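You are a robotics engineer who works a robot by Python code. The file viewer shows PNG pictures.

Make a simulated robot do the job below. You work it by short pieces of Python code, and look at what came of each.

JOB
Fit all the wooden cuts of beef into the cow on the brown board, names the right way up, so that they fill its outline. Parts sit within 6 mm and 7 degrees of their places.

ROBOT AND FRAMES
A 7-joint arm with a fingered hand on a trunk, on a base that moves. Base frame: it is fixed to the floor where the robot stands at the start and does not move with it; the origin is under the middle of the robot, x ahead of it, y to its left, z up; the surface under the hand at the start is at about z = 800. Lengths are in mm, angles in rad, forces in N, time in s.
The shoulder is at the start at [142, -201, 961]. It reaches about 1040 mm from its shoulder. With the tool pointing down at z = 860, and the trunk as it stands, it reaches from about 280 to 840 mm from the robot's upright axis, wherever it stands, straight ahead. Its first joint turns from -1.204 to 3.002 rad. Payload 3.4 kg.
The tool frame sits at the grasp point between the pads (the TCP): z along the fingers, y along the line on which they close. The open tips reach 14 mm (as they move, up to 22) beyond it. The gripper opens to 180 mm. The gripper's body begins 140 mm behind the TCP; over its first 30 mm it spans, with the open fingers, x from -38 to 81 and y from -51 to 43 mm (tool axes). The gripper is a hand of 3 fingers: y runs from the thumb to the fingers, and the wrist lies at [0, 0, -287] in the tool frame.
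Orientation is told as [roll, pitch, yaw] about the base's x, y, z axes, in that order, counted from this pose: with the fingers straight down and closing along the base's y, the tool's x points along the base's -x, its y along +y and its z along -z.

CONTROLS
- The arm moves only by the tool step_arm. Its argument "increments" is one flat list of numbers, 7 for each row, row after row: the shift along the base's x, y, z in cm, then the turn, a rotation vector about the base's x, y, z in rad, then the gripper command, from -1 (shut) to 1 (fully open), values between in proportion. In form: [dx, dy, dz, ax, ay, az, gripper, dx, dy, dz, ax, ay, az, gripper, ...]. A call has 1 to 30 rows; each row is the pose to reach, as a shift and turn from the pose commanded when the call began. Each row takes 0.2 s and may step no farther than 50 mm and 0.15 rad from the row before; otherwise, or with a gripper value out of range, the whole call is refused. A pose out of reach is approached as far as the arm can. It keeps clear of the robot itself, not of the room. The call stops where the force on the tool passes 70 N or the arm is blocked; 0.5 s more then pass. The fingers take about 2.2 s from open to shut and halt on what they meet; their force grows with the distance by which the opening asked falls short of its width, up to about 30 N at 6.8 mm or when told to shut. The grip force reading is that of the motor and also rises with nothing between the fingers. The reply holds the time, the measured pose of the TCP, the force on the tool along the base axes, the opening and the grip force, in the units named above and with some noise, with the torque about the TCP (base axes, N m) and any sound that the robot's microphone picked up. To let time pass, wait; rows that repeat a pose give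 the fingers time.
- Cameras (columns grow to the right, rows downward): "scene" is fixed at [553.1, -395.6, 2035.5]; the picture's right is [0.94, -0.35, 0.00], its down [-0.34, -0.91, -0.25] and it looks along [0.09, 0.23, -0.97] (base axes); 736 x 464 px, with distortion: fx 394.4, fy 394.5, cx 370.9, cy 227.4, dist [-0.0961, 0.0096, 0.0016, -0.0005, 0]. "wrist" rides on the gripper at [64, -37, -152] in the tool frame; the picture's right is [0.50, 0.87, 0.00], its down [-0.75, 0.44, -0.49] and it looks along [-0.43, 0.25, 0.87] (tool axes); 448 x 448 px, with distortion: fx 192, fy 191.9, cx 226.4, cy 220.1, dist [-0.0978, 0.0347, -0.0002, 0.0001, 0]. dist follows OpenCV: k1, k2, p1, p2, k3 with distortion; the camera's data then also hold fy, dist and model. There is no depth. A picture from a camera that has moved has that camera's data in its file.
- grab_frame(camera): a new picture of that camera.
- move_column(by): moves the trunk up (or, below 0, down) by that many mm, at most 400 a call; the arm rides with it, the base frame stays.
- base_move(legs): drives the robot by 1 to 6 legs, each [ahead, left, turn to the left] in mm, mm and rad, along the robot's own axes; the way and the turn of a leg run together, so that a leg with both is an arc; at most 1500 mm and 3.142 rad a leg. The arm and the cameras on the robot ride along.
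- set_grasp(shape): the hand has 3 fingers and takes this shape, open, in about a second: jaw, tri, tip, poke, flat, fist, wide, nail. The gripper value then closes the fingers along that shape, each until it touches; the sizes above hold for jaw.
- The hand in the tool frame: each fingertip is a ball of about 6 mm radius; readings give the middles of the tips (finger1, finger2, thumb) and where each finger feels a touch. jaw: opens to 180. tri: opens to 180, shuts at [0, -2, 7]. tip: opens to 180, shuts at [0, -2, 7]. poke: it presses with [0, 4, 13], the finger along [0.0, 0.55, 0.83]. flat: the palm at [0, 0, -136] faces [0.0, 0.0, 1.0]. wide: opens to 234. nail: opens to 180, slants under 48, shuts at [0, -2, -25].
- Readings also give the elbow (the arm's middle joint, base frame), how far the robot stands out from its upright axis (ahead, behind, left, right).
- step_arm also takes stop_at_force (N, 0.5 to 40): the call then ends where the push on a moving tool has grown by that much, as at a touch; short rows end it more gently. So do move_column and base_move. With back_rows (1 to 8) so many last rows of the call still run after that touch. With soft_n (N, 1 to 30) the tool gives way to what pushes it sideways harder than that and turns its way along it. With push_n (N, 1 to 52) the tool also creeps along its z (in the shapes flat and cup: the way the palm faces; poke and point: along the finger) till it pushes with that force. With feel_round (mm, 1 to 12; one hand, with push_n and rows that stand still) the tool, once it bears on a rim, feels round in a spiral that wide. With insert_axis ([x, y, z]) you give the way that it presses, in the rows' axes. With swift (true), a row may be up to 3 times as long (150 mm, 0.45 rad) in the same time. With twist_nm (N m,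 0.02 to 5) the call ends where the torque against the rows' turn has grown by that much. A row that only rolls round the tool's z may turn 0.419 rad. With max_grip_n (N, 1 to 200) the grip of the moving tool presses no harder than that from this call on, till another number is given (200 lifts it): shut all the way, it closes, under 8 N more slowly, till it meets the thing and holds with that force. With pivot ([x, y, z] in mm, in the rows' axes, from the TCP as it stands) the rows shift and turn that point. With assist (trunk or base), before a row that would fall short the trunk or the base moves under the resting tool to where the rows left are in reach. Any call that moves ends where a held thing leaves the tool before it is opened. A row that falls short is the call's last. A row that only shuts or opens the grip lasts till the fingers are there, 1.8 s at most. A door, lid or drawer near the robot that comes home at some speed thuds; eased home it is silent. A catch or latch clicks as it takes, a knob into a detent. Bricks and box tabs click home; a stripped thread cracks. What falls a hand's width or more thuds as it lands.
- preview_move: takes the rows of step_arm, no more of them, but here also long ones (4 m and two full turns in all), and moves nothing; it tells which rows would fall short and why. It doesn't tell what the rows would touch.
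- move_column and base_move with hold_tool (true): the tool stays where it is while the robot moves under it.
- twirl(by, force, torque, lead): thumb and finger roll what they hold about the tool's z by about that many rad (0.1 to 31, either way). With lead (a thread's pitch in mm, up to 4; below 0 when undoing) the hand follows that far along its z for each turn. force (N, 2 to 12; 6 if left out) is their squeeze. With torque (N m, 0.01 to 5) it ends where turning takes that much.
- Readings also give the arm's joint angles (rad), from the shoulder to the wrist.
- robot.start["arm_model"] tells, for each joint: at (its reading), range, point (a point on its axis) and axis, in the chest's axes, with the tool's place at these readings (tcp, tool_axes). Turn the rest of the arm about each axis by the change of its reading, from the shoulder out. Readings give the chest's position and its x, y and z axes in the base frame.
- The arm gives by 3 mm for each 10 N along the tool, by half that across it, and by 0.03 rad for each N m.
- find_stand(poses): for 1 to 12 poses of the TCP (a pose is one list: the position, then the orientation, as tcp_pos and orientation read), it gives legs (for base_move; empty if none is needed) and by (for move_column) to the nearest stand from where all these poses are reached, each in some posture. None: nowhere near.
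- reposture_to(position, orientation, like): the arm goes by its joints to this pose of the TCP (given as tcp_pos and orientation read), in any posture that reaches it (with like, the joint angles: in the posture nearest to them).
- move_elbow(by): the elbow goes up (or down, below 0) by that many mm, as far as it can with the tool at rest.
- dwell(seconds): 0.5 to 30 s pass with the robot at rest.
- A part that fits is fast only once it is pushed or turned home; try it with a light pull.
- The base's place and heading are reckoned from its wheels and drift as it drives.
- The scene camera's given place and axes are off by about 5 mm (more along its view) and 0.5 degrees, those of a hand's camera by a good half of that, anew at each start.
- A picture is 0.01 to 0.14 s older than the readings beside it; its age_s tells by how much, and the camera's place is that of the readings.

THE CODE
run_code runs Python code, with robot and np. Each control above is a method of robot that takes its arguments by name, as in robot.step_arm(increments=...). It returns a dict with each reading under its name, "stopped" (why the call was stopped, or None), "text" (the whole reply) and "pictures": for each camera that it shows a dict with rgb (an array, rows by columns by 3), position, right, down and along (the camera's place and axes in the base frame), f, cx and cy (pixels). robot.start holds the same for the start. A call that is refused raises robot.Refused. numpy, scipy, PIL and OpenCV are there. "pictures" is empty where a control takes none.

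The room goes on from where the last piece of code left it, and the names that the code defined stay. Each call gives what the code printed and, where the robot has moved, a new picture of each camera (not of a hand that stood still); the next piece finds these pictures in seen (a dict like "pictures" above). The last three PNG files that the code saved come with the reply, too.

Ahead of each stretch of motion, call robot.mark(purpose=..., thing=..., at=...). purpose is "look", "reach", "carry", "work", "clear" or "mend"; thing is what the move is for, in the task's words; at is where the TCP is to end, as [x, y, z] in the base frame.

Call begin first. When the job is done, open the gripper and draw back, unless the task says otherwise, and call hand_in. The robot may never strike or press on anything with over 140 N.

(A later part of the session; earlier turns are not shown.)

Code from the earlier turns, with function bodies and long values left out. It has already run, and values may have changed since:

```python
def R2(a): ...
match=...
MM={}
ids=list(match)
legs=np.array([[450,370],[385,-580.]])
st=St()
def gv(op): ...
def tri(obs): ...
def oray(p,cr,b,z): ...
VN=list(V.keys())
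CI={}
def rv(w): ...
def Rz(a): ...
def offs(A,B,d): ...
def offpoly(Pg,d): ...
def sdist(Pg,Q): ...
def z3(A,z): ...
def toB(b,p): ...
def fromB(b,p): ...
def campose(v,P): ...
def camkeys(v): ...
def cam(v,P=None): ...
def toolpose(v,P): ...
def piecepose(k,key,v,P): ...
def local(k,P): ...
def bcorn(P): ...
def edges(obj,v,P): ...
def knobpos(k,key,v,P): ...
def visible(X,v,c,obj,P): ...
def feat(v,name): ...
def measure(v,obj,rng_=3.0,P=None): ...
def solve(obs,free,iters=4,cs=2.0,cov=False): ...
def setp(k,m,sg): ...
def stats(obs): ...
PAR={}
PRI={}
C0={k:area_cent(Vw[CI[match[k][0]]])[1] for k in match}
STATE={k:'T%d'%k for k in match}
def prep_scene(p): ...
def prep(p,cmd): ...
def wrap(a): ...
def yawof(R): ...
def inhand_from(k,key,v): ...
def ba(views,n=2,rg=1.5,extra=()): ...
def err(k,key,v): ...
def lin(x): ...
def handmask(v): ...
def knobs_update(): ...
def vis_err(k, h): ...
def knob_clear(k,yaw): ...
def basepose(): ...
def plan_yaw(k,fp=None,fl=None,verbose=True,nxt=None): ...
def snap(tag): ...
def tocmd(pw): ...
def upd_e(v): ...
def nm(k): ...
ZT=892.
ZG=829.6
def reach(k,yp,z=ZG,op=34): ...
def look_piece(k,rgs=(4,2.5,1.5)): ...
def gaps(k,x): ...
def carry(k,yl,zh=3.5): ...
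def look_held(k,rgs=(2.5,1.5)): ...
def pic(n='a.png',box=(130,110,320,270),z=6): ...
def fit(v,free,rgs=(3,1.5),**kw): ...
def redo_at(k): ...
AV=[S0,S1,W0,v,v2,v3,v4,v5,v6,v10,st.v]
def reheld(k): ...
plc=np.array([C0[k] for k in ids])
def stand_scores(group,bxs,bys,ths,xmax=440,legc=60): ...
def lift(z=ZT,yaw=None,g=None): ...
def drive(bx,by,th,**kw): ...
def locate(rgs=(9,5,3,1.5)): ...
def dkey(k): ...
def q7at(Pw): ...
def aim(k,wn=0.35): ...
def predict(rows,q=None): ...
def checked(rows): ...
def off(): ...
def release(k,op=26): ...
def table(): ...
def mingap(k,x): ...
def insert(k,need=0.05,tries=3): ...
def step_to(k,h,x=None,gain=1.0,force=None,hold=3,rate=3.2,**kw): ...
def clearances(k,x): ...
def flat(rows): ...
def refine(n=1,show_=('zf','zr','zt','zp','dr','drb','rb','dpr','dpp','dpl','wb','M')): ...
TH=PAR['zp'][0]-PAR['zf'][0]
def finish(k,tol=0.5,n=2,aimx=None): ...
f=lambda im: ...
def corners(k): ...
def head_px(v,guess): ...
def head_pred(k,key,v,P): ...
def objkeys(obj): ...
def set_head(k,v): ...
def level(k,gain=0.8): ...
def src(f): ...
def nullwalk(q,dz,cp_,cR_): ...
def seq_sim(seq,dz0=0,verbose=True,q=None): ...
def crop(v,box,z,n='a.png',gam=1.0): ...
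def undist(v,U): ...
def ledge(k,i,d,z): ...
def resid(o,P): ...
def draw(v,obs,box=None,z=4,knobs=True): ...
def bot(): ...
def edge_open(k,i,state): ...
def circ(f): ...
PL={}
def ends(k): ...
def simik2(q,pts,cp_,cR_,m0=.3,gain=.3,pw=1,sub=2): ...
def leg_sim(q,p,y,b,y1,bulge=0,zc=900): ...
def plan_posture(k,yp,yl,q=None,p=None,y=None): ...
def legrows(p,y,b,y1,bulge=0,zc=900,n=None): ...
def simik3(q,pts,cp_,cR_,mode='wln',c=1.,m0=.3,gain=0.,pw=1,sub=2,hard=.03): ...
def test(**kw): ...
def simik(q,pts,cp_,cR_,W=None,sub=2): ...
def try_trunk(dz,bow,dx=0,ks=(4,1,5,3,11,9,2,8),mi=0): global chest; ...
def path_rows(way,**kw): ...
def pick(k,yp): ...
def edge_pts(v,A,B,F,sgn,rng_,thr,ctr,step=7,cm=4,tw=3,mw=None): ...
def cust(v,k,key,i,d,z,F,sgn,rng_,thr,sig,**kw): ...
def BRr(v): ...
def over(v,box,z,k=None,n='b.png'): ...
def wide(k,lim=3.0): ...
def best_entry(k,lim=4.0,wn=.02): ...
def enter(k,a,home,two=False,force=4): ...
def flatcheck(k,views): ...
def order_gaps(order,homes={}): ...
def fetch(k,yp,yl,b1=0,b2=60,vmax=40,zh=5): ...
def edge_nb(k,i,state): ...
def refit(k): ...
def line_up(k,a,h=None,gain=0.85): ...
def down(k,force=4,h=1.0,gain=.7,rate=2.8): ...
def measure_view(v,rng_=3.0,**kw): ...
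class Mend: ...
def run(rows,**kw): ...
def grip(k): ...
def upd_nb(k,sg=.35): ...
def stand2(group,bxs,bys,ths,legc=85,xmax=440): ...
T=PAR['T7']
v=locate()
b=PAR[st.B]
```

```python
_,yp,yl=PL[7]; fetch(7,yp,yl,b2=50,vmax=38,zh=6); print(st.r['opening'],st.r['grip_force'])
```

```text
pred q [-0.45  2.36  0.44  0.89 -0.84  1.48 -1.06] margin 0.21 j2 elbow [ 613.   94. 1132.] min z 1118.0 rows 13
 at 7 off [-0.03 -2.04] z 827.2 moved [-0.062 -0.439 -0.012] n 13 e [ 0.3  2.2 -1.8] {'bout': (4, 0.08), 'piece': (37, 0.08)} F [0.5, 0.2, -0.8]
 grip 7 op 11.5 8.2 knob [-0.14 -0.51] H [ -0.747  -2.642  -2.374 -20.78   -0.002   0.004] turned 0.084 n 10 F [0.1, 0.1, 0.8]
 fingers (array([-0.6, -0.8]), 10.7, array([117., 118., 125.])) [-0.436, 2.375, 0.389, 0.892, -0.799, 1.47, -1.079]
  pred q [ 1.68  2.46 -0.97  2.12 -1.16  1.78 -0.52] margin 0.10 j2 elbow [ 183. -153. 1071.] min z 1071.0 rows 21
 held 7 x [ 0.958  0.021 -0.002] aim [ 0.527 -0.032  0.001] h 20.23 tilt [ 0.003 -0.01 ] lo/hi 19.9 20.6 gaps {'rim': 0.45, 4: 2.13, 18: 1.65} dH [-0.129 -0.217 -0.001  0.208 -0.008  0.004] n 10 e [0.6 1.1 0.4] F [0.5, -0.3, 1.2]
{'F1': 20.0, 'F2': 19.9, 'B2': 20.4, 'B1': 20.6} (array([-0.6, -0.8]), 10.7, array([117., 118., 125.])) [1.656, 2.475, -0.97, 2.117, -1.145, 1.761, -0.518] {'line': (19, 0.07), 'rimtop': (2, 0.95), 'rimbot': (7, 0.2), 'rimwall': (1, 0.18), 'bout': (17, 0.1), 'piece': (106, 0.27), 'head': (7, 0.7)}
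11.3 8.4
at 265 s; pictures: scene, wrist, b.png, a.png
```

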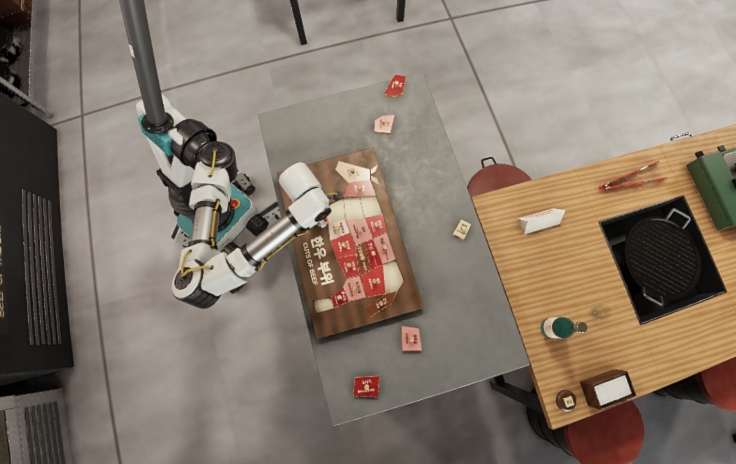

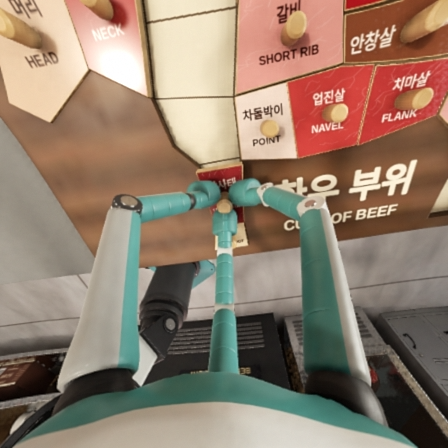

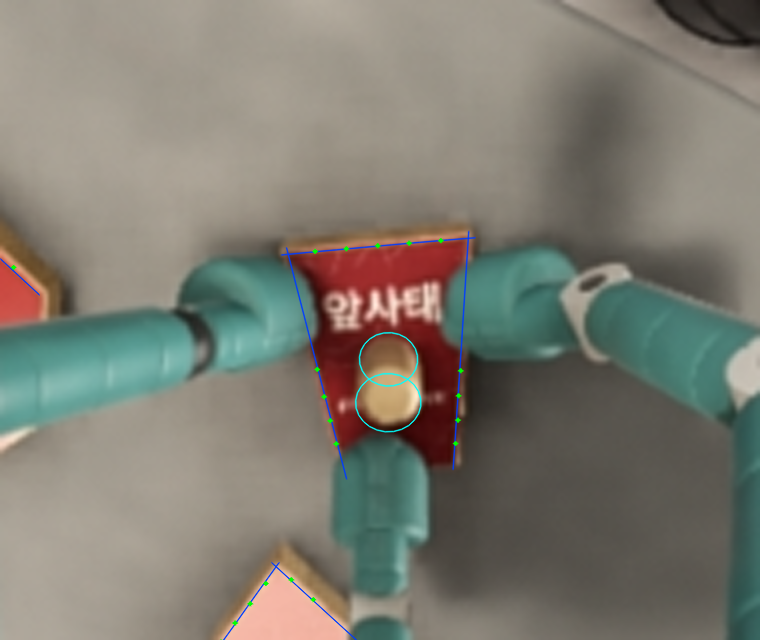

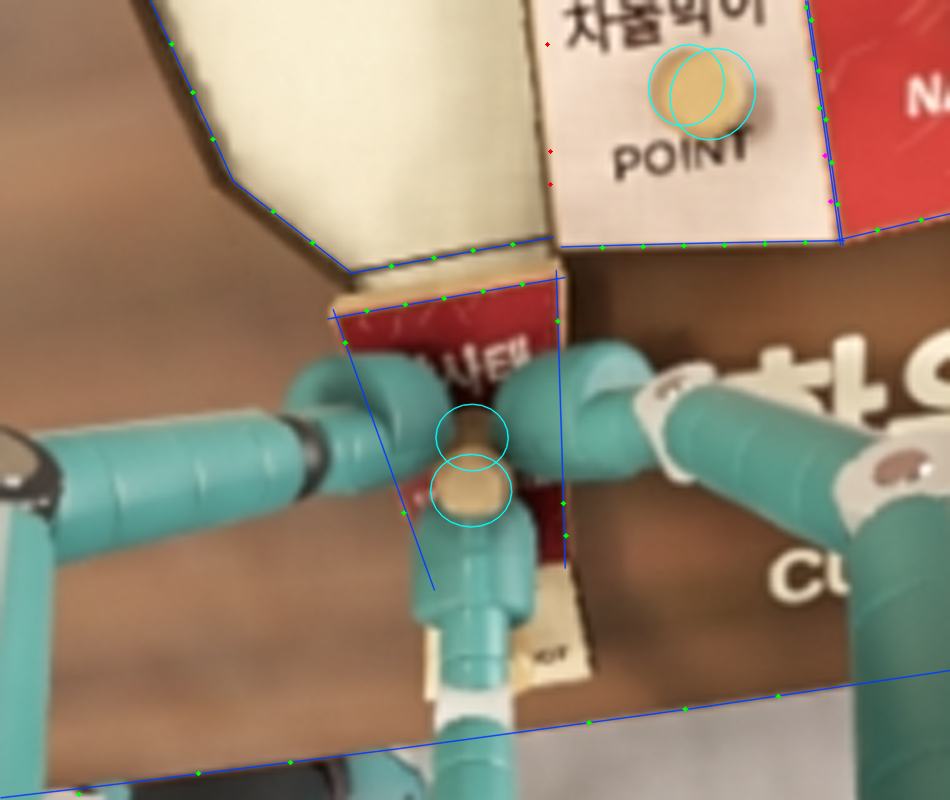

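```python
a=best_entry(7,7,wn=.005); print(a,gaps(7,a)); g=line_up(7,a,h=TH+1.5); print(g)
if g>0.1:
    ok=down(7); print(ok)
    if ok:
        st.aim=np.array([-0.9,0.,0.]); step_to(7,0.6,gain=1.0,hold=2)
pic('b.png',z=4)
```

```text
[6.9876 0.5143 0.0334] {'rim': 1.23, 18: 3.74}
  dq [  2 -16 -16  -5 -17  -9 -28] cmd [5.075 0.404 0.03 ] -6.5
 held 7 x [ 6.48 -0.65  0.02] aim [6.988 0.514 0.033] h 13.39 tilt [ 0.004 -0.   ] lo/hi 13.3 13.5 gaps {'rim': 0.39, 18: 2.16} dH [-0.025 -0.262 -0.01   0.164 -0.005 -0.002] n 10 e [ 1.2 -0.1  0.1] F [-0.4, -0.5, -1.4]
0.4181994033997148
  dq [ 11   0 -33  21 -18 -22  -2] cmd [0.353 0.796 0.009] -12.4
 held 7 x [6.115 1.099 0.014] aim [6.988 0.514 0.033] h 0.91 tilt [0.001 0.001] lo/hi 0.9 0.9 gaps {'rim': 0.03, 18: 3.7} dH [-0.062 -0.205 -0.025  0.24  -0.001  0.   ] n 10 e [ 0.5  0.9 -0.1] F [-0.4, -0.4, -0.6]
{'F1': 0.9, 'F2': 0.9, 'B2': 0.9, 'B1': 0.9}
True
  dq [10 26 -2 16  4  0  7] cmd [-7.015 -1.099 -0.014] -0.3
 held 7 x [-1.169  0.616  0.018] aim [-0.9  0.   0. ] h 1.72 tilt [-0.003 -0.012] lo/hi 1.3 2.1 gaps {'rim': -0.63, 4: -0.28, 18: 2.96} dH [-0.18  -0.405 -0.009  0.219 -0.006  0.007] n 10 e [-0.1  1.5  1. ] F [0.7, 0.8, -0.5]
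at 269 s; pictures: scene, wrist, b.png
```

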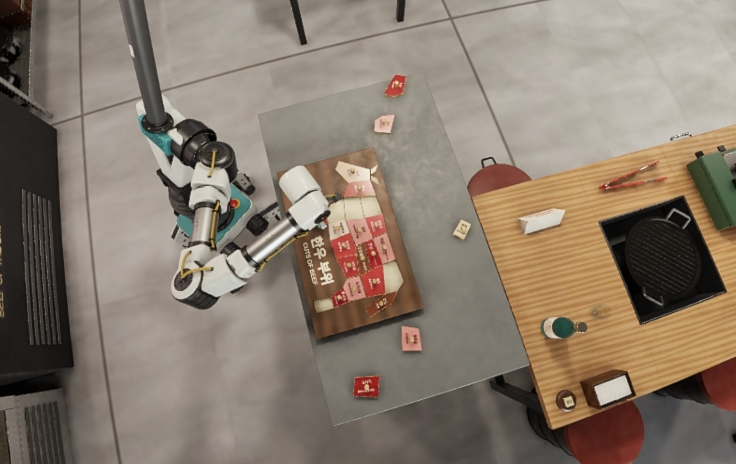

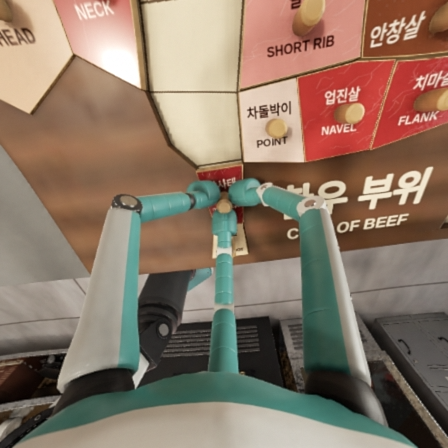

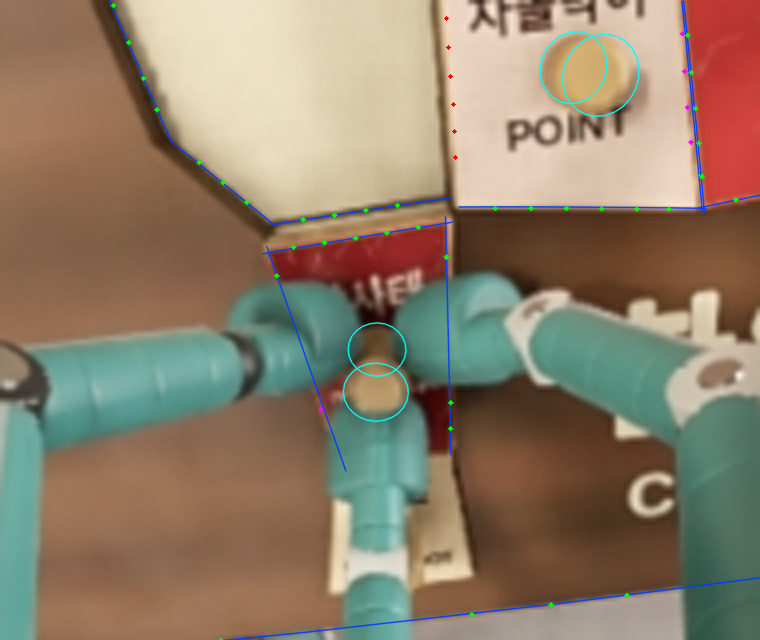

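```python
st.aim=st.x+np.array([0.2,-0.3,-0.008]); v=release(7); AV.append(st.v); table()
yp,yl=plan_yaw(8); plan_posture(8,yp,yl); fetch(8,yp,yl,b2=0,vmax=40,zh=6); print(st.r['opening'],st.r['grip_force'])
```

```text
dq [ 0  0 -5  1 -2 -4  0] cmd [ 0.14  -0.21  -0.006] -1.1
 held 7 x [-1.606  0.397 -0.003] aim [-0.969  0.316  0.01 ] h 0.19 tilt [0.009 0.009] lo/hi -0.3 0.6 gaps {'rim': -0.04, 4: -0.44, 18: 2.9} dH [ 0.026 -0.801 -0.026  0.162 -0.002 -0.014] n 10 e [-0.7  1.1  0.7] F [1.3, 0.7, -0.8]
 placed 7 [-1.343  0.605 -0.007] gaps {'rim': -0.35, 4: -0.15, 18: 2.19} nb {'P4': [-0.008, 0.5, -0.003], 'P18': [-0.238, 0.844, -0.006]} (102, 0.31) e [-0.5  1.   0.5] t 271.4
{1: [0.476, 0.738, -0.007], 2: [-0.102, -0.341, 0.003], 3: [-0.191, 0.226, 0.002], 4: [-0.252, 1.016, -0.006], 5: [0.724, -0.281, -0.002], 7: [-1.343, 0.605, -0.007], 9: [-0.61, 0.021, -0.0], 10: [-0.112, -0.161, 0.003], 11: [-0.61, 1.283, 0.002], 12: [-0.271, 0.838, 0.008], 14: [0.599, -0.301, 0.001], 17: [-0.385, 0.094, -0.005], 18: [-0.378, 0.372, -0.0], 19: [0.005, 1.287, 0.009], 21: [0.231, -0.248, -0.007], 15: [1.125, 0.706, 0.007]}
piece 8 brisket yaw now 2.39 pick 2.28 place 2.62 vis 0.29 clear 21.2 q7 -0.08 -0.72 margins [0.47 0.26] [0.  0.1]
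   8 pick  [-0.06  2.23  0.24  1.44 -0.95  1.38 -0.15] end 0.34 j2 path 0.09 j2 elbow [ 546.   13. 1170.] minz 1067 step 0.24
   8 place [ 1.56  2.31 -0.97  2.01 -1.2   1.7  -0.72] end 0.25 j2 path 0.17 j6 elbow [ 245. -162. 1082.] minz 1082 step 0.30
  pred q [-0.06  2.22  0.25  1.44 -0.96  1.38 -0.14] margin 0.35 j2 elbow [ 546.   12. 1168.] min z 1067.0 rows 15
 at 8 off [ 1.02 -1.69] z 829.2 moved [ 0.069 -0.814 -0.001] n 17 e [-1.4  1.9  0.1] {'bout': (3, 0.2), 'piece': (49, 0.15)} F [-0.3, -0.1, -0.3]
 grip 8 op 10.7 7.8 knob [-0.29 -0.09] H [ -1.595  -0.8    -2.687 -20.478  -0.003  -0.003] turned -0.065 n 17 F [0.3, -0.3, 0.5]
 fingers (array([ 0.9, -1. ]), 11.1, array([136., 106., 118.])) [-0.04, 2.232, 0.222, 1.443, -0.941, 1.379, -0.147]
  pred q [ 1.53  2.33 -0.92  2.   -1.17  1.72 -0.79] margin 0.23 j2 elbow [ 244. -158. 1092.] min z 1092.0 rows 16
 held 8 x [ 3.188 -1.237 -0.03 ] aim [ 0.749 -0.066 -0.005] h 18.90 tilt [ 0.01  -0.006] lo/hi 18.4 19.5 gaps {'rim': 1.93, 1: 3.3, 2: 0.18, 18: 0.63} dH [-0.238  0.01  -0.023  0.063 -0.012  0.004] n 16 e [0.4 0.9 0.8] F [0.4, 0.7, -0.5]
{'B0': 19.2, 'B1': 18.8, 'B2': 18.4, 'L2': 18.6, 'L1': 19.5} (array([ 0.5, -1.3]), 10.8, array([124., 113., 123.])) [1.504, 2.335, -0.918, 1.995, -1.162, 1.695, -0.792] {'line': (8, 0.11), 'rimtop': (2, 0.67), 'rimbot': (10, 0.31), 'rimwall': (5, 0.18), 'bout': (21, 0.07), 'piece': (223, 0.23), 'head': (3, 0.1)}
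11.3 8.2
at 280 s; pictures: scene, wrist, b.png, a.png
```

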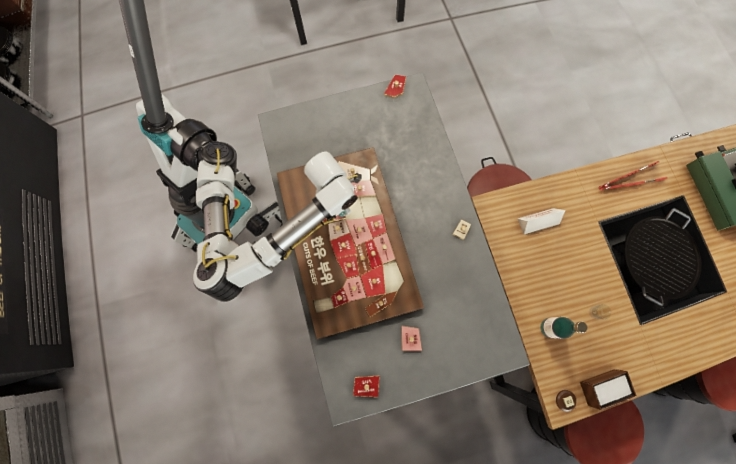

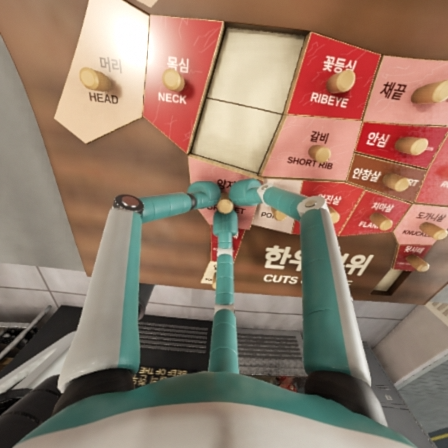

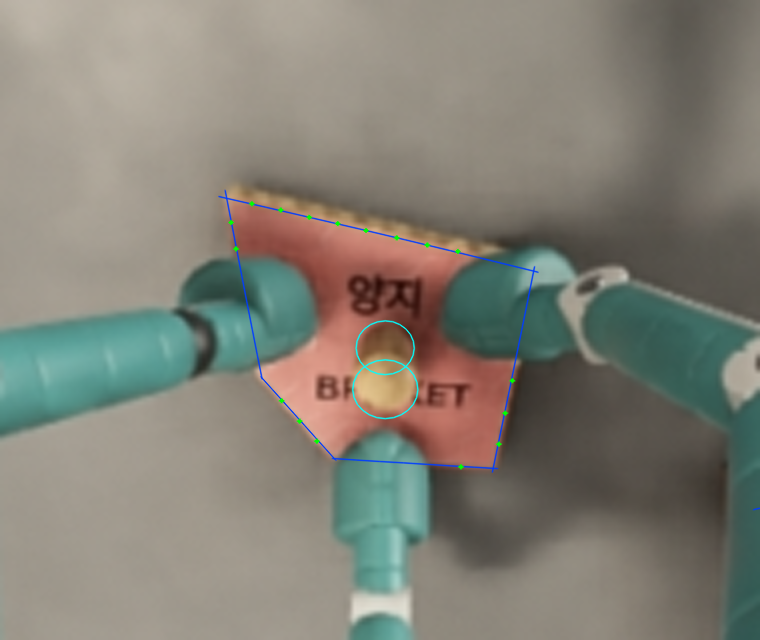

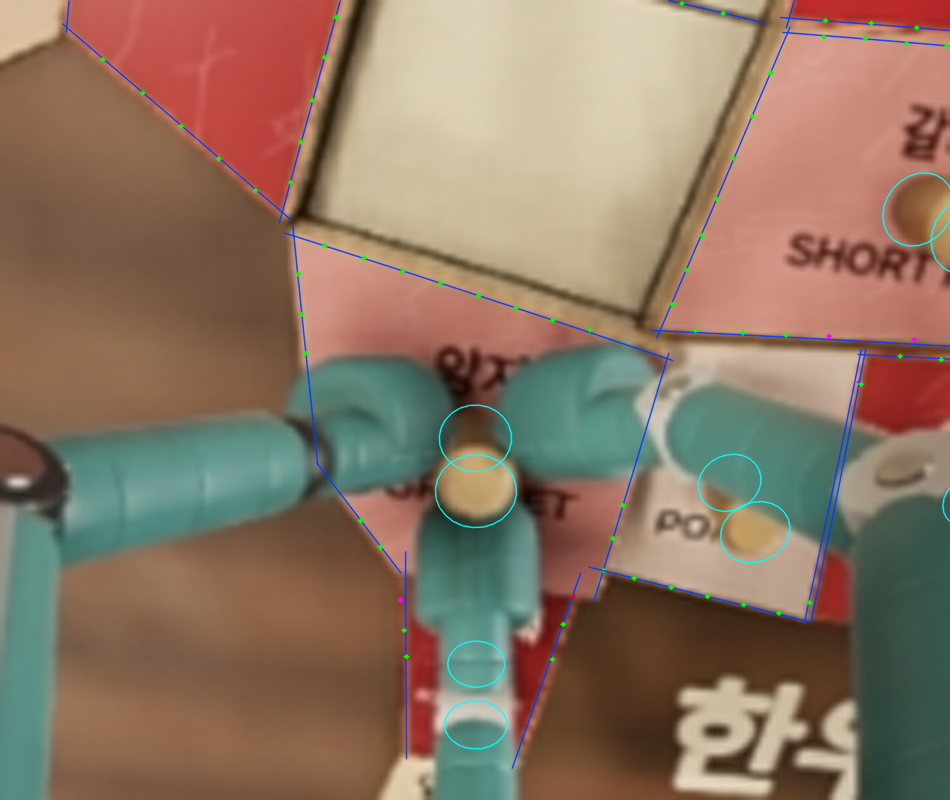

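```python
a=best_entry(8,4,wn=.01); print(a,gaps(8,a)); g=line_up(8,a,h=TH+1.8); print(g)
if g>0.1:
    ok=down(8); print(ok)
    if ok:
        st.aim=np.array([-0.7,0.,0.]); step_to(8,0.6,gain=1.0,hold=2)
pic('b.png',z=4)
```

```text
[ 3.9896 -0.4178 -0.0234] {'rim': 1.23, 1: 2.13, 2: 1.34, 18: 1.33}
  dq [  4  -1 -12   3  -6  -7  -9] cmd [0.649 0.643 0.005] -4.9
 held 8 x [ 3.744 -1.336  0.002] aim [ 3.99  -0.418 -0.023] h 14.32 tilt [0.007 0.004] lo/hi 14.0 14.6 gaps {'rim': 2.23, 1: 2.47, 2: 1.07, 18: -0.43} dH [-0.281 -0.04   0.     0.128 -0.006 -0.002] n 16 e [0.3 0.1 1. ] F [-0.8, 0.3, -0.2]
-0.38588535314052796
at 281 s; pictures: scene, wrist, b.png
```

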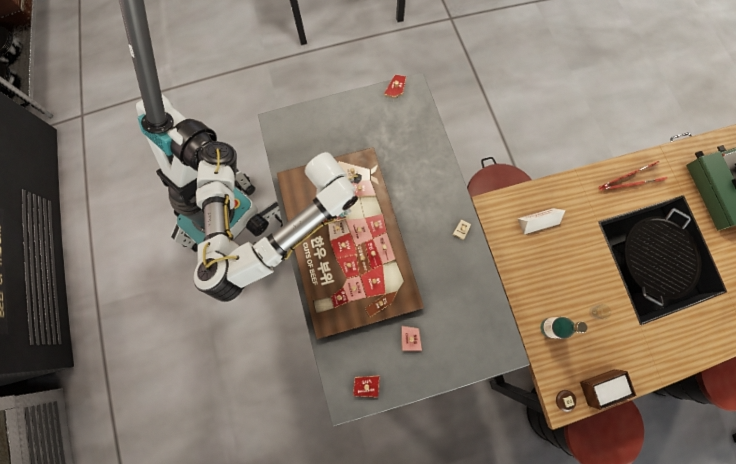

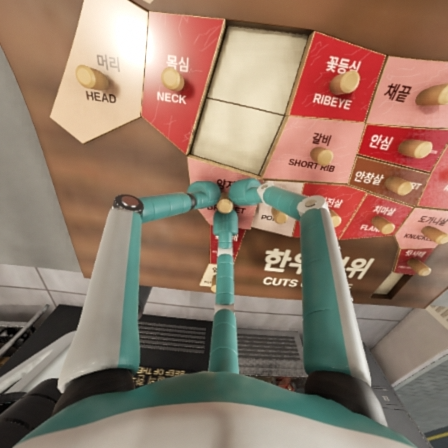

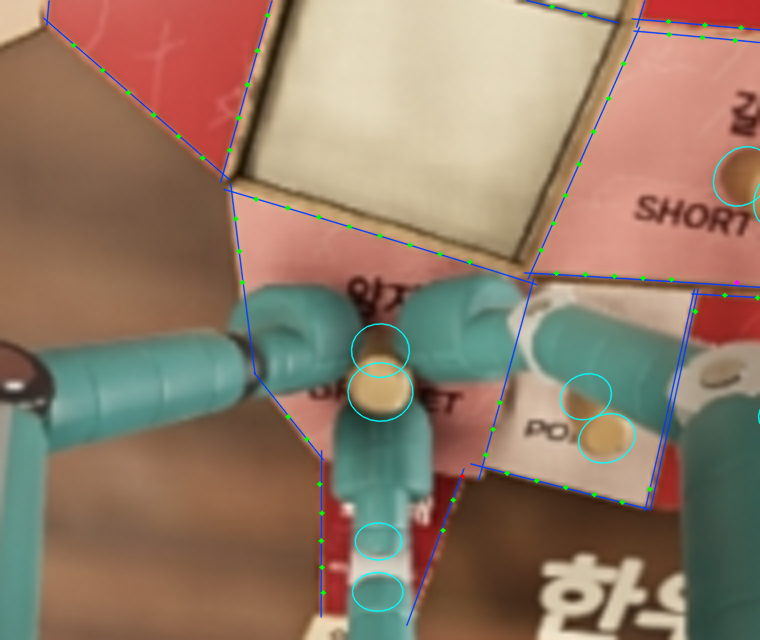

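```python
st.aim=np.array([3.9,-0.1,-0.012]); ok=down(8,gain=0.9); print(ok)
if ok:
    st.aim=np.array([-0.7,0.,0.]); step_to(8,0.6,gain=1.0,hold=2)
pic('b.png',z=4)
```

```text
dq [  5  -2 -35  18 -15 -30  14] cmd [ 0.161  1.073 -0.013] -13.3
 held 8 x [ 3.857 -0.201 -0.023] aim [ 3.9   -0.1   -0.012] h 0.76 tilt [0.007 0.013] lo/hi 0.3 1.3 gaps {'rim': 1.0, 1: 1.96, 2: 1.52, 18: 1.52} dH [-0.157  0.016 -0.016  0.218 -0.002 -0.009] n 17 e [0.4 0.2 0.7] F [-0.4, 0.5, 0.0]
{'B0': 1.1, 'B1': 1.3, 'B2': 1.0, 'L2': 0.3, 'L1': 0.5}
True
  dq [ 11  10  -7  12   1   2 -19] cmd [-4.557  0.201  0.023] -0.2
 held 8 x [-1.177 -0.185 -0.008] aim [-0.7  0.   0. ] h 0.27 tilt [ 0.006 -0.006] lo/hi -0.1 0.7 gaps {'rim': -0.19, 1: 3.57, 2: 2.33, 7: 1.03, 18: 0.1} dH [-0.294 -0.008 -0.019  0.168 -0.01   0.009] n 17 e [-0.2  0.   0.4] F [-0.1, 0.8, -0.5]
at 284 s; pictures: scene, wrist, b.png
```

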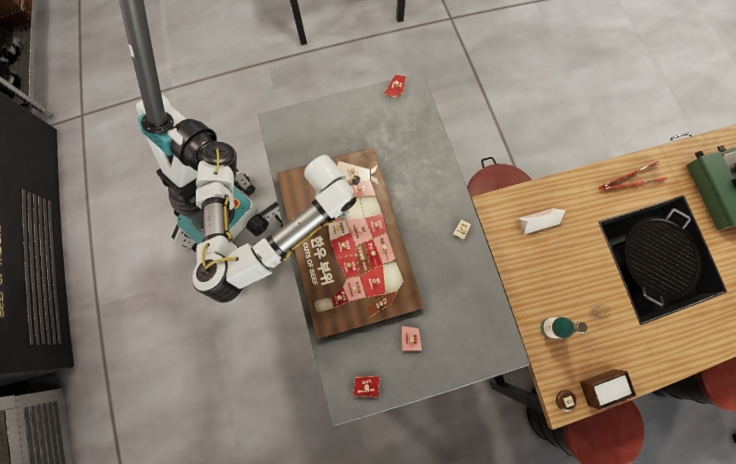

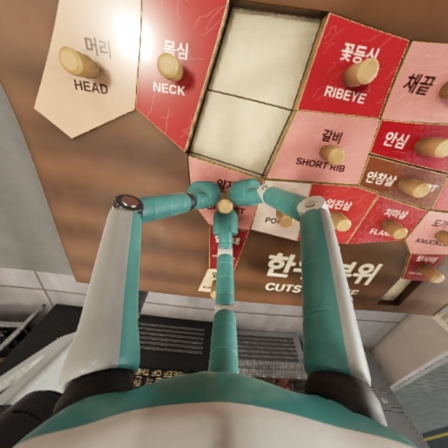

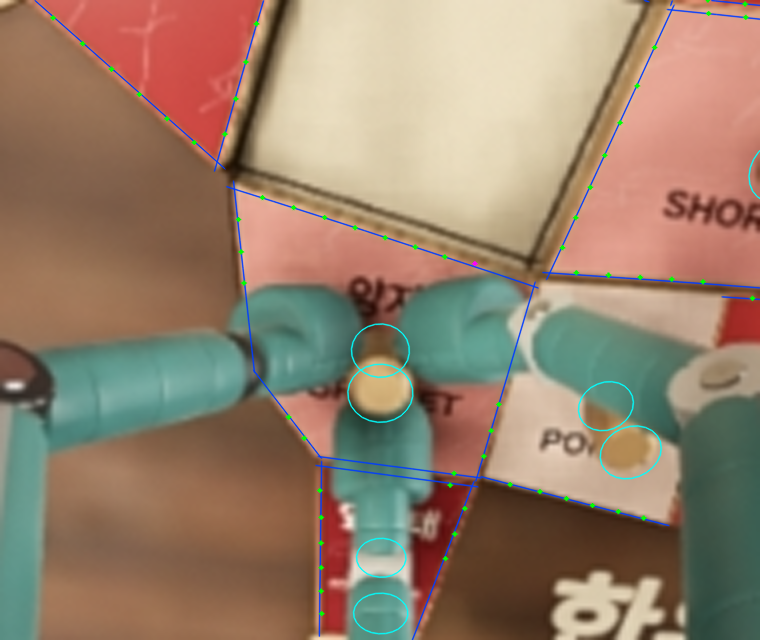

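```python
v=release(8); AV.append(st.v); table()
print([(i,w['tag']) for i,w in enumerate(AV)][28:])
print(local(6,PAR).round(1),[VN[i] for i in CI[match[6][0]]]); a=best_entry(6,2); print(a,clearances(6,np.r_[C0[6]+a[:2],a[2]])); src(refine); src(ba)
```

```text
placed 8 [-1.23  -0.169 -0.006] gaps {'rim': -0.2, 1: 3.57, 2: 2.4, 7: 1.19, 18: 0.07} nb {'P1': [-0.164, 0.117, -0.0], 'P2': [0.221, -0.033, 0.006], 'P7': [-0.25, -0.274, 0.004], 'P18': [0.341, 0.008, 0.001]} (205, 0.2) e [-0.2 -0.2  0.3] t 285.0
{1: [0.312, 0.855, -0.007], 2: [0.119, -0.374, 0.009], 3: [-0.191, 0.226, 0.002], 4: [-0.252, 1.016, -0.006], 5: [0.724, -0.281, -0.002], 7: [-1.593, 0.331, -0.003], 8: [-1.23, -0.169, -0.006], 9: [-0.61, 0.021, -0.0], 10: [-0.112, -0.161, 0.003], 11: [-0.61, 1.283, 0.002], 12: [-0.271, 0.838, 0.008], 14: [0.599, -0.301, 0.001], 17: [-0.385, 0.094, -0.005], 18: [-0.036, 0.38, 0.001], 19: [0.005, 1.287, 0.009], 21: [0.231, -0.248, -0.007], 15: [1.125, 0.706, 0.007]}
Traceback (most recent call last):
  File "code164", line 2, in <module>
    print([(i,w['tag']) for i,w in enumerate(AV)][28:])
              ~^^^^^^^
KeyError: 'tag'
at 285 s; pictures: scene, wrist
```

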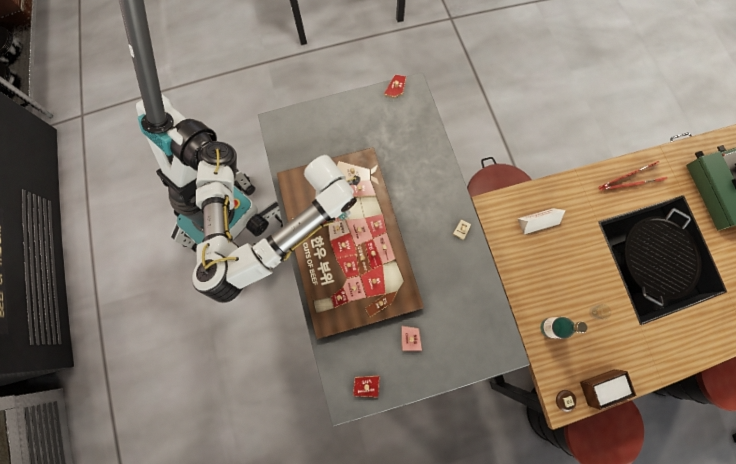

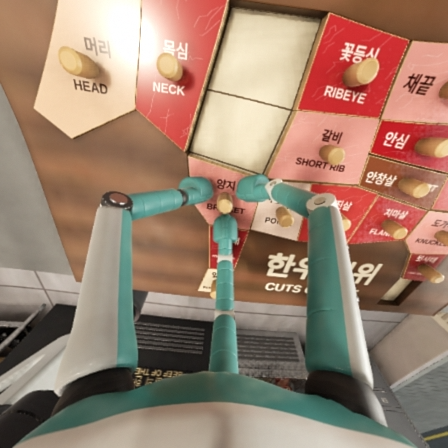

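```python
print([(i,w.get('tag')) for i,w in enumerate(AV)][28:])
print(local(6,PAR).round(1),[VN[i] for i in CI[match[6][0]]]); a=best_entry(6,2); print(a,clearances(6,np.r_[C0[6]+a[:2],a[2]])); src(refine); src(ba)
sel=[w for w in AV if w.get('tag') in('held11','rel11','held9','rel9','held3','rel3','rel2','rel5')]
keep={n:(PAR[n].copy(),PRI[n]) for n in('P10','P14','P15')}
for w in sel:
    for n in keep: PAR[n]=keep[n][0].copy(); PRI[n]=(PAR[n].copy(),np.array([1,1,.03]))
    ob=fit(w,list(keep),(2,1.5)); a=best_entry(6,2)
    print(w['tag'],{n:((PAR[n]-np.r_[C0[int(n[1:])],0]).round(3).tolist(),sum(len(o['i']) for o in ob if o['obj'][-1]==n)) for n in keep},a.round(3),gaps(6,a))
for n in keep: PAR[n],PRI[n]=keep[n]
```

```text
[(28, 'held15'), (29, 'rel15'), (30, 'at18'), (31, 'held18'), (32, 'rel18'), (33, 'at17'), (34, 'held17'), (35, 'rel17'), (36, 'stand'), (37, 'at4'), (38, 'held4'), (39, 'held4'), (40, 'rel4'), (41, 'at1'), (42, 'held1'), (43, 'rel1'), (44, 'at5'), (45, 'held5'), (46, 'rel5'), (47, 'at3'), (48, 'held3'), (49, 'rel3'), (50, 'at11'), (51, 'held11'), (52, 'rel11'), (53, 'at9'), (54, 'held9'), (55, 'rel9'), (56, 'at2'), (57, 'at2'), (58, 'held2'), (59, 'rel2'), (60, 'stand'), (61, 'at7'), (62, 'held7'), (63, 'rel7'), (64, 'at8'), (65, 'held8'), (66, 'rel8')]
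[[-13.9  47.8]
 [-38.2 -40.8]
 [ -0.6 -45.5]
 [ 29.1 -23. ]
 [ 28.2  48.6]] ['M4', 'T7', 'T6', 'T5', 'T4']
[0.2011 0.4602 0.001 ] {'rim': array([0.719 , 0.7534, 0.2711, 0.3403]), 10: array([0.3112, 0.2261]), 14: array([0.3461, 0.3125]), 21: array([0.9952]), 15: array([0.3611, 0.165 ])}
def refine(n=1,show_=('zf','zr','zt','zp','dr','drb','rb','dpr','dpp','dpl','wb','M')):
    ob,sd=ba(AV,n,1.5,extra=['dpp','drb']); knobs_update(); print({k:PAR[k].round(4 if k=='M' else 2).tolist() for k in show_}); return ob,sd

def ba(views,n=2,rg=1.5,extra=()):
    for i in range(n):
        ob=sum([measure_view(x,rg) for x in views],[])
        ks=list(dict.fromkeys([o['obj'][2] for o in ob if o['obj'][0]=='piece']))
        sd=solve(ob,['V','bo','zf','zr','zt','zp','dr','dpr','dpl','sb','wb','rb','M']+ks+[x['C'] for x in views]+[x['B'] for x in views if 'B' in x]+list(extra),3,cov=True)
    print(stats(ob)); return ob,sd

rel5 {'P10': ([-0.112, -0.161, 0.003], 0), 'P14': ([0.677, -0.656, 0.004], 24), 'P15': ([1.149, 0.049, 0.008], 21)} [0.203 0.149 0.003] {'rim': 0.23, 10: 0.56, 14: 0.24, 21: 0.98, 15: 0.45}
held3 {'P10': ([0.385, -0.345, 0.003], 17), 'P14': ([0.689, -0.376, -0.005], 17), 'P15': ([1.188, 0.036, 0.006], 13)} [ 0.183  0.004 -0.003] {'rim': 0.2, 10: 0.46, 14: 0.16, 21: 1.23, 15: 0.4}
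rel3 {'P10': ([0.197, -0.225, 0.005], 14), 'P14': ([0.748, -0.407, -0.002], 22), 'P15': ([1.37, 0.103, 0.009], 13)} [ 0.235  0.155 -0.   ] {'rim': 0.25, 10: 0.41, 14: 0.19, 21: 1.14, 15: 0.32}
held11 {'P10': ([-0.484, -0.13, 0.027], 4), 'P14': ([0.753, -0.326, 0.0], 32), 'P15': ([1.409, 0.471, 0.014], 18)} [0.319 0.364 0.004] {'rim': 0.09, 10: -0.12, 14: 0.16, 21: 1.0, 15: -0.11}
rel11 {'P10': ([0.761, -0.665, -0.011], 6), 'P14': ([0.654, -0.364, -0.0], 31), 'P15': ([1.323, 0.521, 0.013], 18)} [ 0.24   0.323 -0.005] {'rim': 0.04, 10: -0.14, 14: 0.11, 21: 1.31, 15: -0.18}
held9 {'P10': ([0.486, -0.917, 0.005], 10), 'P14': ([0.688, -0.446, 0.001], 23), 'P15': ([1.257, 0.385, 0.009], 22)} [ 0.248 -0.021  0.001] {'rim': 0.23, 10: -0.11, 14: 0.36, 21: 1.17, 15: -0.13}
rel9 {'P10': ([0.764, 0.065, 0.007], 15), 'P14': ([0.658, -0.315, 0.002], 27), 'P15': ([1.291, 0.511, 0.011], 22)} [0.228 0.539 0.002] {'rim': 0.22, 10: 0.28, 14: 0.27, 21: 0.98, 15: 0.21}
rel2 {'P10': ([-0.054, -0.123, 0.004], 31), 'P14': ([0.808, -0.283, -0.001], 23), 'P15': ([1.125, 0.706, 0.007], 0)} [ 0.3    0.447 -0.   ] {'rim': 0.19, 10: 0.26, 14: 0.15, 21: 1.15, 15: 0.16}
at 285 s; pictures: none, as the robot has not moved
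```

```python
PAR['P14']=np.r_[C0[14],0]+[.70,-.37,.0]; PAR['P15']=np.r_[C0[15],0]+[1.27,.35,.01]; PAR['P10']=np.r_[C0[10],0]+[.15,-.2,.004]
yp,yl=plan_yaw(6); plan_posture(6,yp,yl); fetch(6,yp,yl,b2=40,vmax=40,zh=6); print(st.r['opening'],st.r['grip_force'])
```

```text
piece 6 rump yaw now 2.70 pick 2.15 place 2.71 vis 0.29 clear 13.6 q7 -0.01 -1.61 margins [0.16 0.36] [0.2 0. ]
   6 pick  [-0.61  2.46  0.78  0.88 -0.99  1.55 -0.04] end 0.11 j2 path 0.03 j2 elbow [ 634.  146. 1114.] minz 1094 step 0.31
   6 place [ 1.34  2.15 -1.07  1.1  -1.26  1.68 -1.56] end 0.33 j6 path 0.03 j6 elbow [ 325. -159. 1093.] minz 1048 step 0.45
  pred q [-0.56  2.49  0.63  0.89 -0.87  1.5  -0.07] margin 0.07 j2 elbow [ 629.  154. 1128.] min z 1094.0 rows 17
 at 6 off [ 0.9  -2.14] z 829.5 moved [ 1.315 -1.163 -0.004] n 22 e [0.2 0.8 0.2] {'piece': (22, 0.06)} F [0.3, -0.1, 0.2]
 grip 6 op 12.3 7.5 knob [ 0.65 -1.08] H [  0.137  -0.338  -2.762 -20.711  -0.003   0.003] turned -0.053 n 19 F [-0.1, 0.3, -0.2]
 fingers (array([-1.1, -1.5]), 11.4, array([121., 106., 134.])) [-0.515, 2.501, 0.559, 0.913, -0.822, 1.478, -0.084]
  pred q [ 1.34  2.16 -1.02  1.07 -1.27  1.72 -1.63] margin 0.29 j6 elbow [ 328. -154. 1095.] min z 1055.0 rows 24
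 held 6 x [ 1.273 -0.225 -0.012] aim [ 0.194  0.326 -0.   ] h 18.61 tilt [ 0.024 -0.018] lo/hi 16.9 20.3 gaps {'rim': -1.31, 10: 0.74, 14: 0.86, 21: 2.73, 15: -0.27} dH [-0.224  0.235 -0.012 -0.108 -0.032  0.006] n 16 e [1.1 0.5 0.8] F [-0.5, 0.5, -0.1]
{'M4': 19.5, 'T7': 16.9, 'T6': 17.5, 'T5': 18.6, 'T4': 20.3} (array([-0.4, -0.3]), 10.2, array([127., 114., 119.])) [1.314, 2.161, -1.021, 1.089, -1.258, 1.702, -1.614] {'line': (2, 0.04), 'rimbot': (1, 0.03), 'rimwall': (1, 0.26), 'bout': (28, 0.57), 'piece': (164, 0.25), 'head': (2, 0.07)}
12.4 8.0
at 296 s; pictures: scene, wrist, b.png, a.png
```

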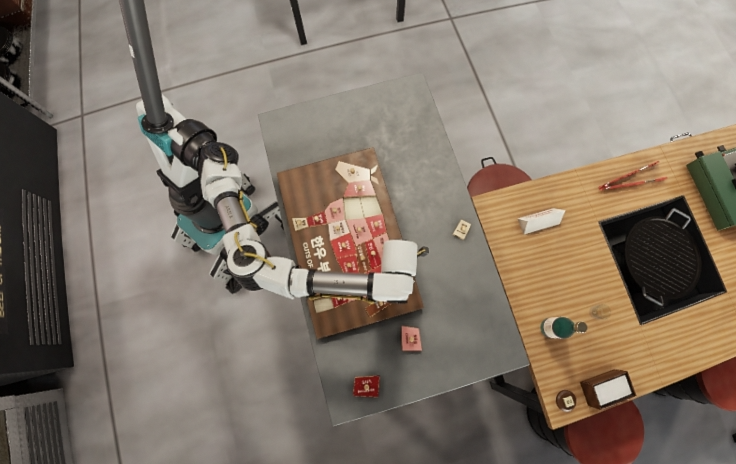

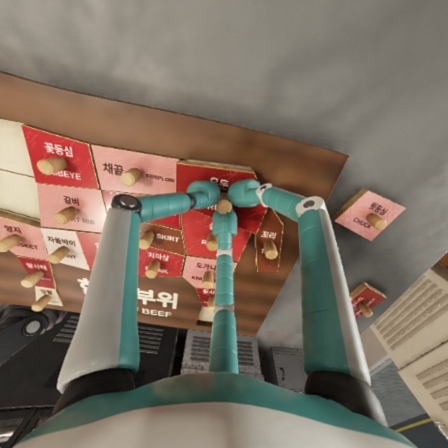

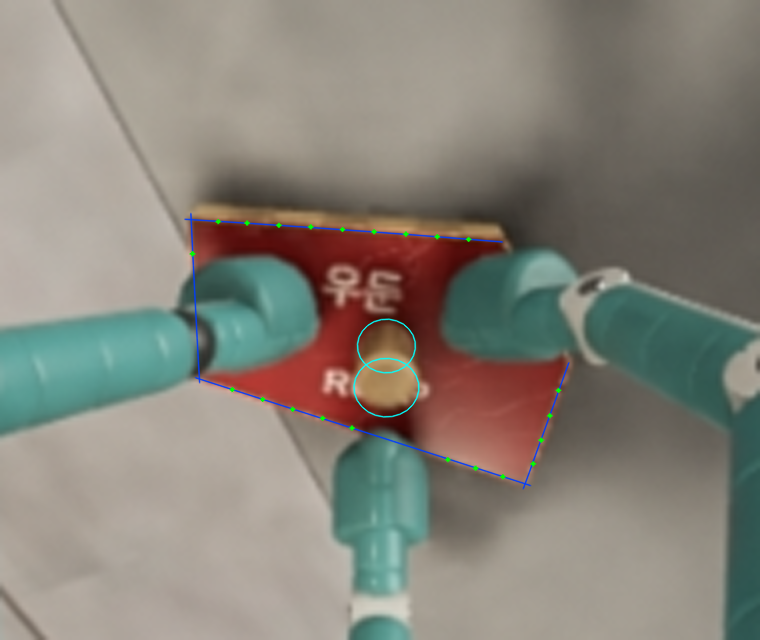

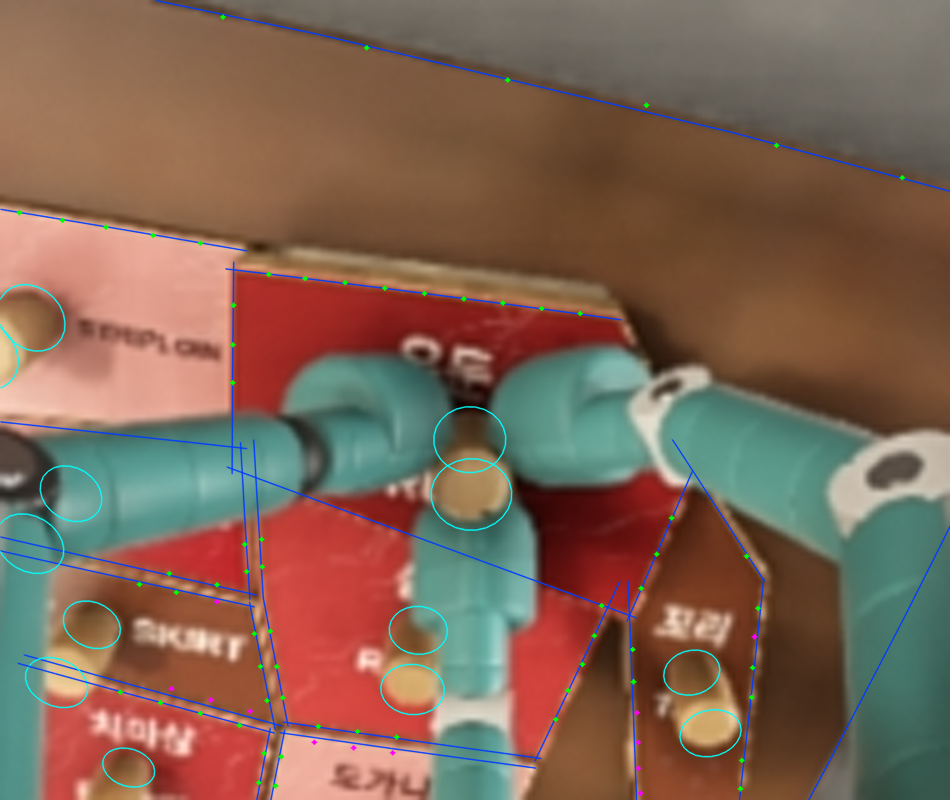

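```python
upd_nb(6,.25); a=best_entry(6,2); print(a,gaps(6,a)); g=line_up(6,a+[0.25,0,0],h=TH+2.2); print(g,corners(6)); over(st.v,(150,130,300,250),6,6)
```

```text
nb {'P10': [-0.115, -0.154, -0.0], 'P14': [0.182, -0.232, -0.003], 'P21': [0.198, 0.04, 0.001], 'P15': [0.019, -0.117, 0.008]} [ 1.2401 -0.3638 -0.0119]
[ 0.3887  0.416  -0.0007] {'rim': 0.07, 10: 0.05, 14: 0.03, 21: 1.03, 15: -0.04}
  dq [ 14  -2 -17   2   5  -6 -11] cmd [-0.605  0.536  0.009] -4.2
 held 6 x [1.111 0.001 0.007] aim [ 0.639  0.416 -0.001] h 13.66 tilt [ 0.036 -0.032] lo/hi 10.9 16.3 gaps {'rim': -0.77, 10: 0.43, 14: 0.52, 21: 1.52, 15: 0.01} dH [-0.412  0.413 -0.001 -0.227 -0.039  0.016] n 17 e [1.4 0.2 0.2] F [-0.4, 0.0, -0.7]
-0.966199925253998 {'M4': 14.9, 'T7': 10.9, 'T6': 12.0, 'T5': 13.8, 'T4': 16.3}
at 297 s; pictures: scene, wrist, b.png
```

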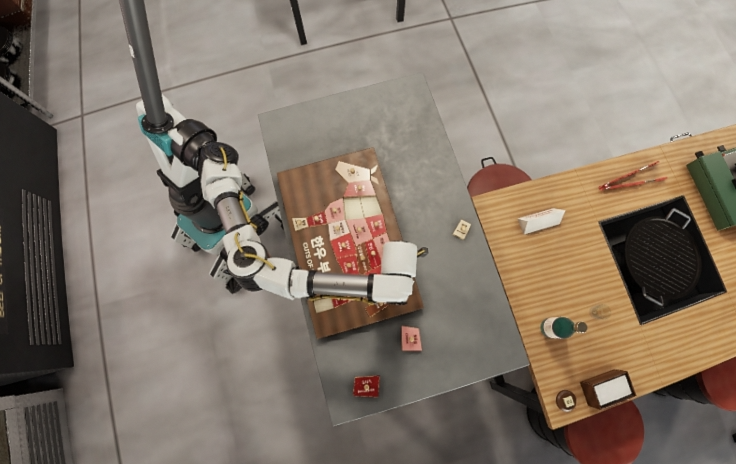

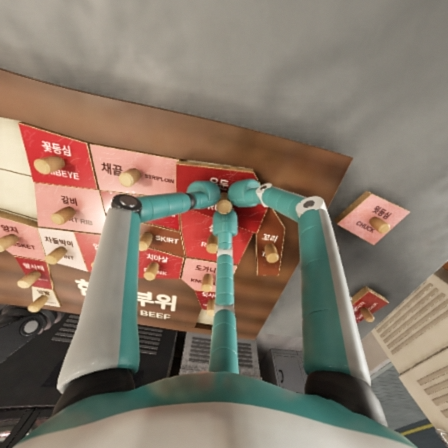

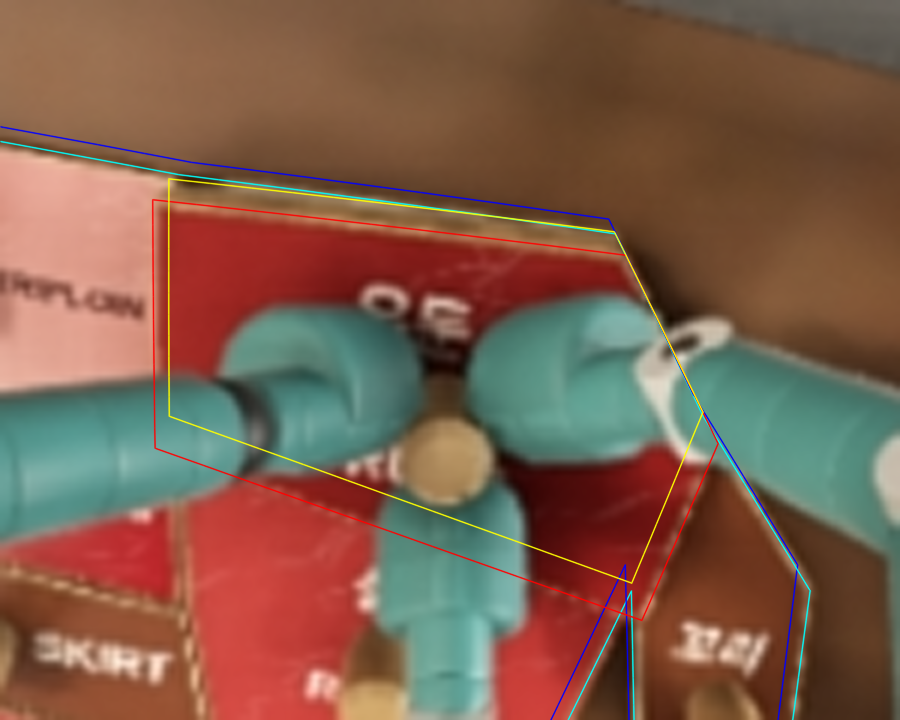

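```python
step_to(6,6.0,x=np.array([0.5,0.25,0.002]),gain=0.9,force=3.5,rate=2.0,hold=2); print(corners(6),st.r['contact_force'],st.r['torque']); over(st.v,(150,130,300,250),6,6)
```

```text
dq [ 12   0 -20  10   0 -14   2] cmd [-0.55   0.224 -0.005] -7.7
 held 6 x [ 0.232 -0.614  0.009] aim [ 0.639  0.416 -0.001] h 6.45 tilt [ 0.055 -0.031] lo/hi 3.0 10.0 gaps {'rim': -0.36, 10: 0.98, 14: -0.24, 21: 1.35, 15: -0.75} dH [-0.412  0.493  0.002 -0.331 -0.055  0.01 ] n 17 e [ 1.1 -0.6  0.8] F [0.4, 0.6, -0.4]
{'M4': 8.6, 'T7': 3.0, 'T6': 3.9, 'T5': 6.1, 'T4': 10.0} [0.4, 0.6, -0.4] [0.03, -0.03, 0.0]
at 298 s; pictures: scene, wrist, b.png
```

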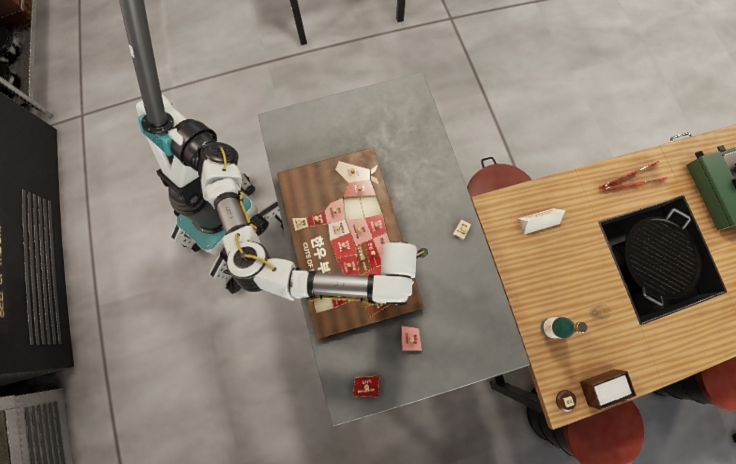

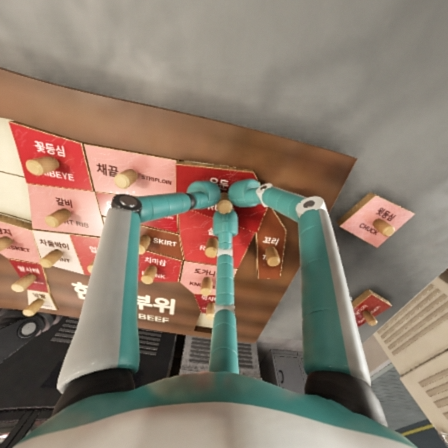

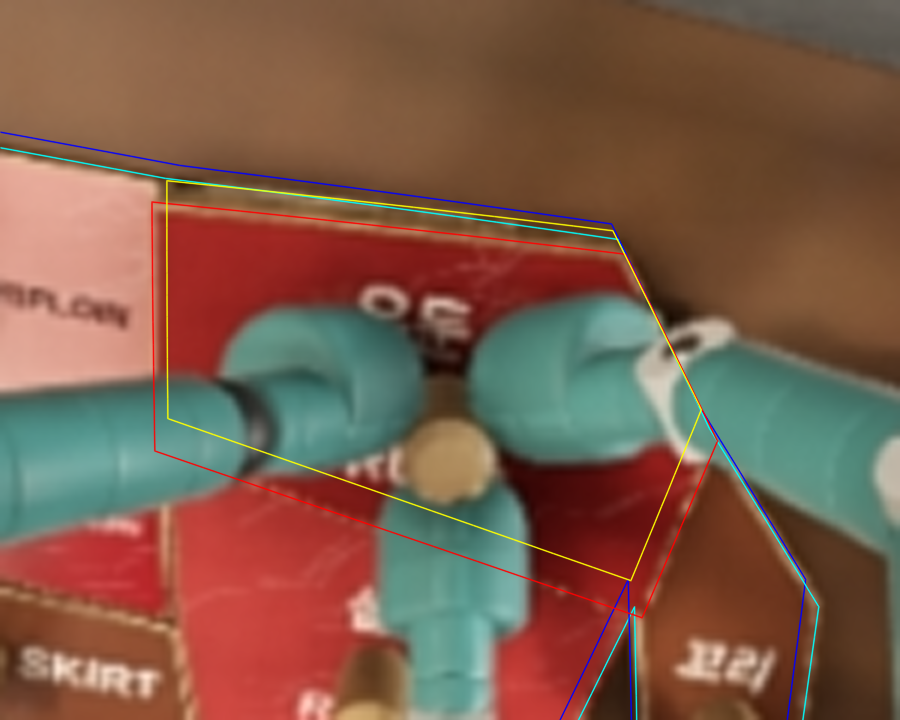

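```python
step_to(6,0.6,x=st.x+np.array([-0.1,0.2,-0.002]),gain=1.0,force=4,rate=2.0,hold=2); print(corners(6),st.r['contact_force'],st.r['torque']); over(st.v,(150,130,300,250),6,6)
```

```text
dq [  9   2 -15  13   0 -12   7] cmd [-0.1    0.2   -0.002] -5.8
 held 6 x [0.313 0.431 0.001] aim [ 0.639  0.416 -0.001] h 0.74 tilt [ 0.023 -0.032] lo/hi -1.4 2.8 gaps {'rim': 0.15, 10: 0.06, 14: -0.14, 21: 0.86, 15: -0.02} dH [-0.462  0.591 -0.007 -0.334 -0.026  0.02 ] n 19 e [1.3 0.4 0.9] F [0.7, -0.3, -0.3]
{'M4': 1.4, 'T7': -1.4, 'T6': -0.3, 'T5': 1.1, 'T4': 2.8} [0.7, -0.3, -0.3] [-0.02, 0.0, 0.03]
at 300 s; pictures: scene, wrist, b.png
```

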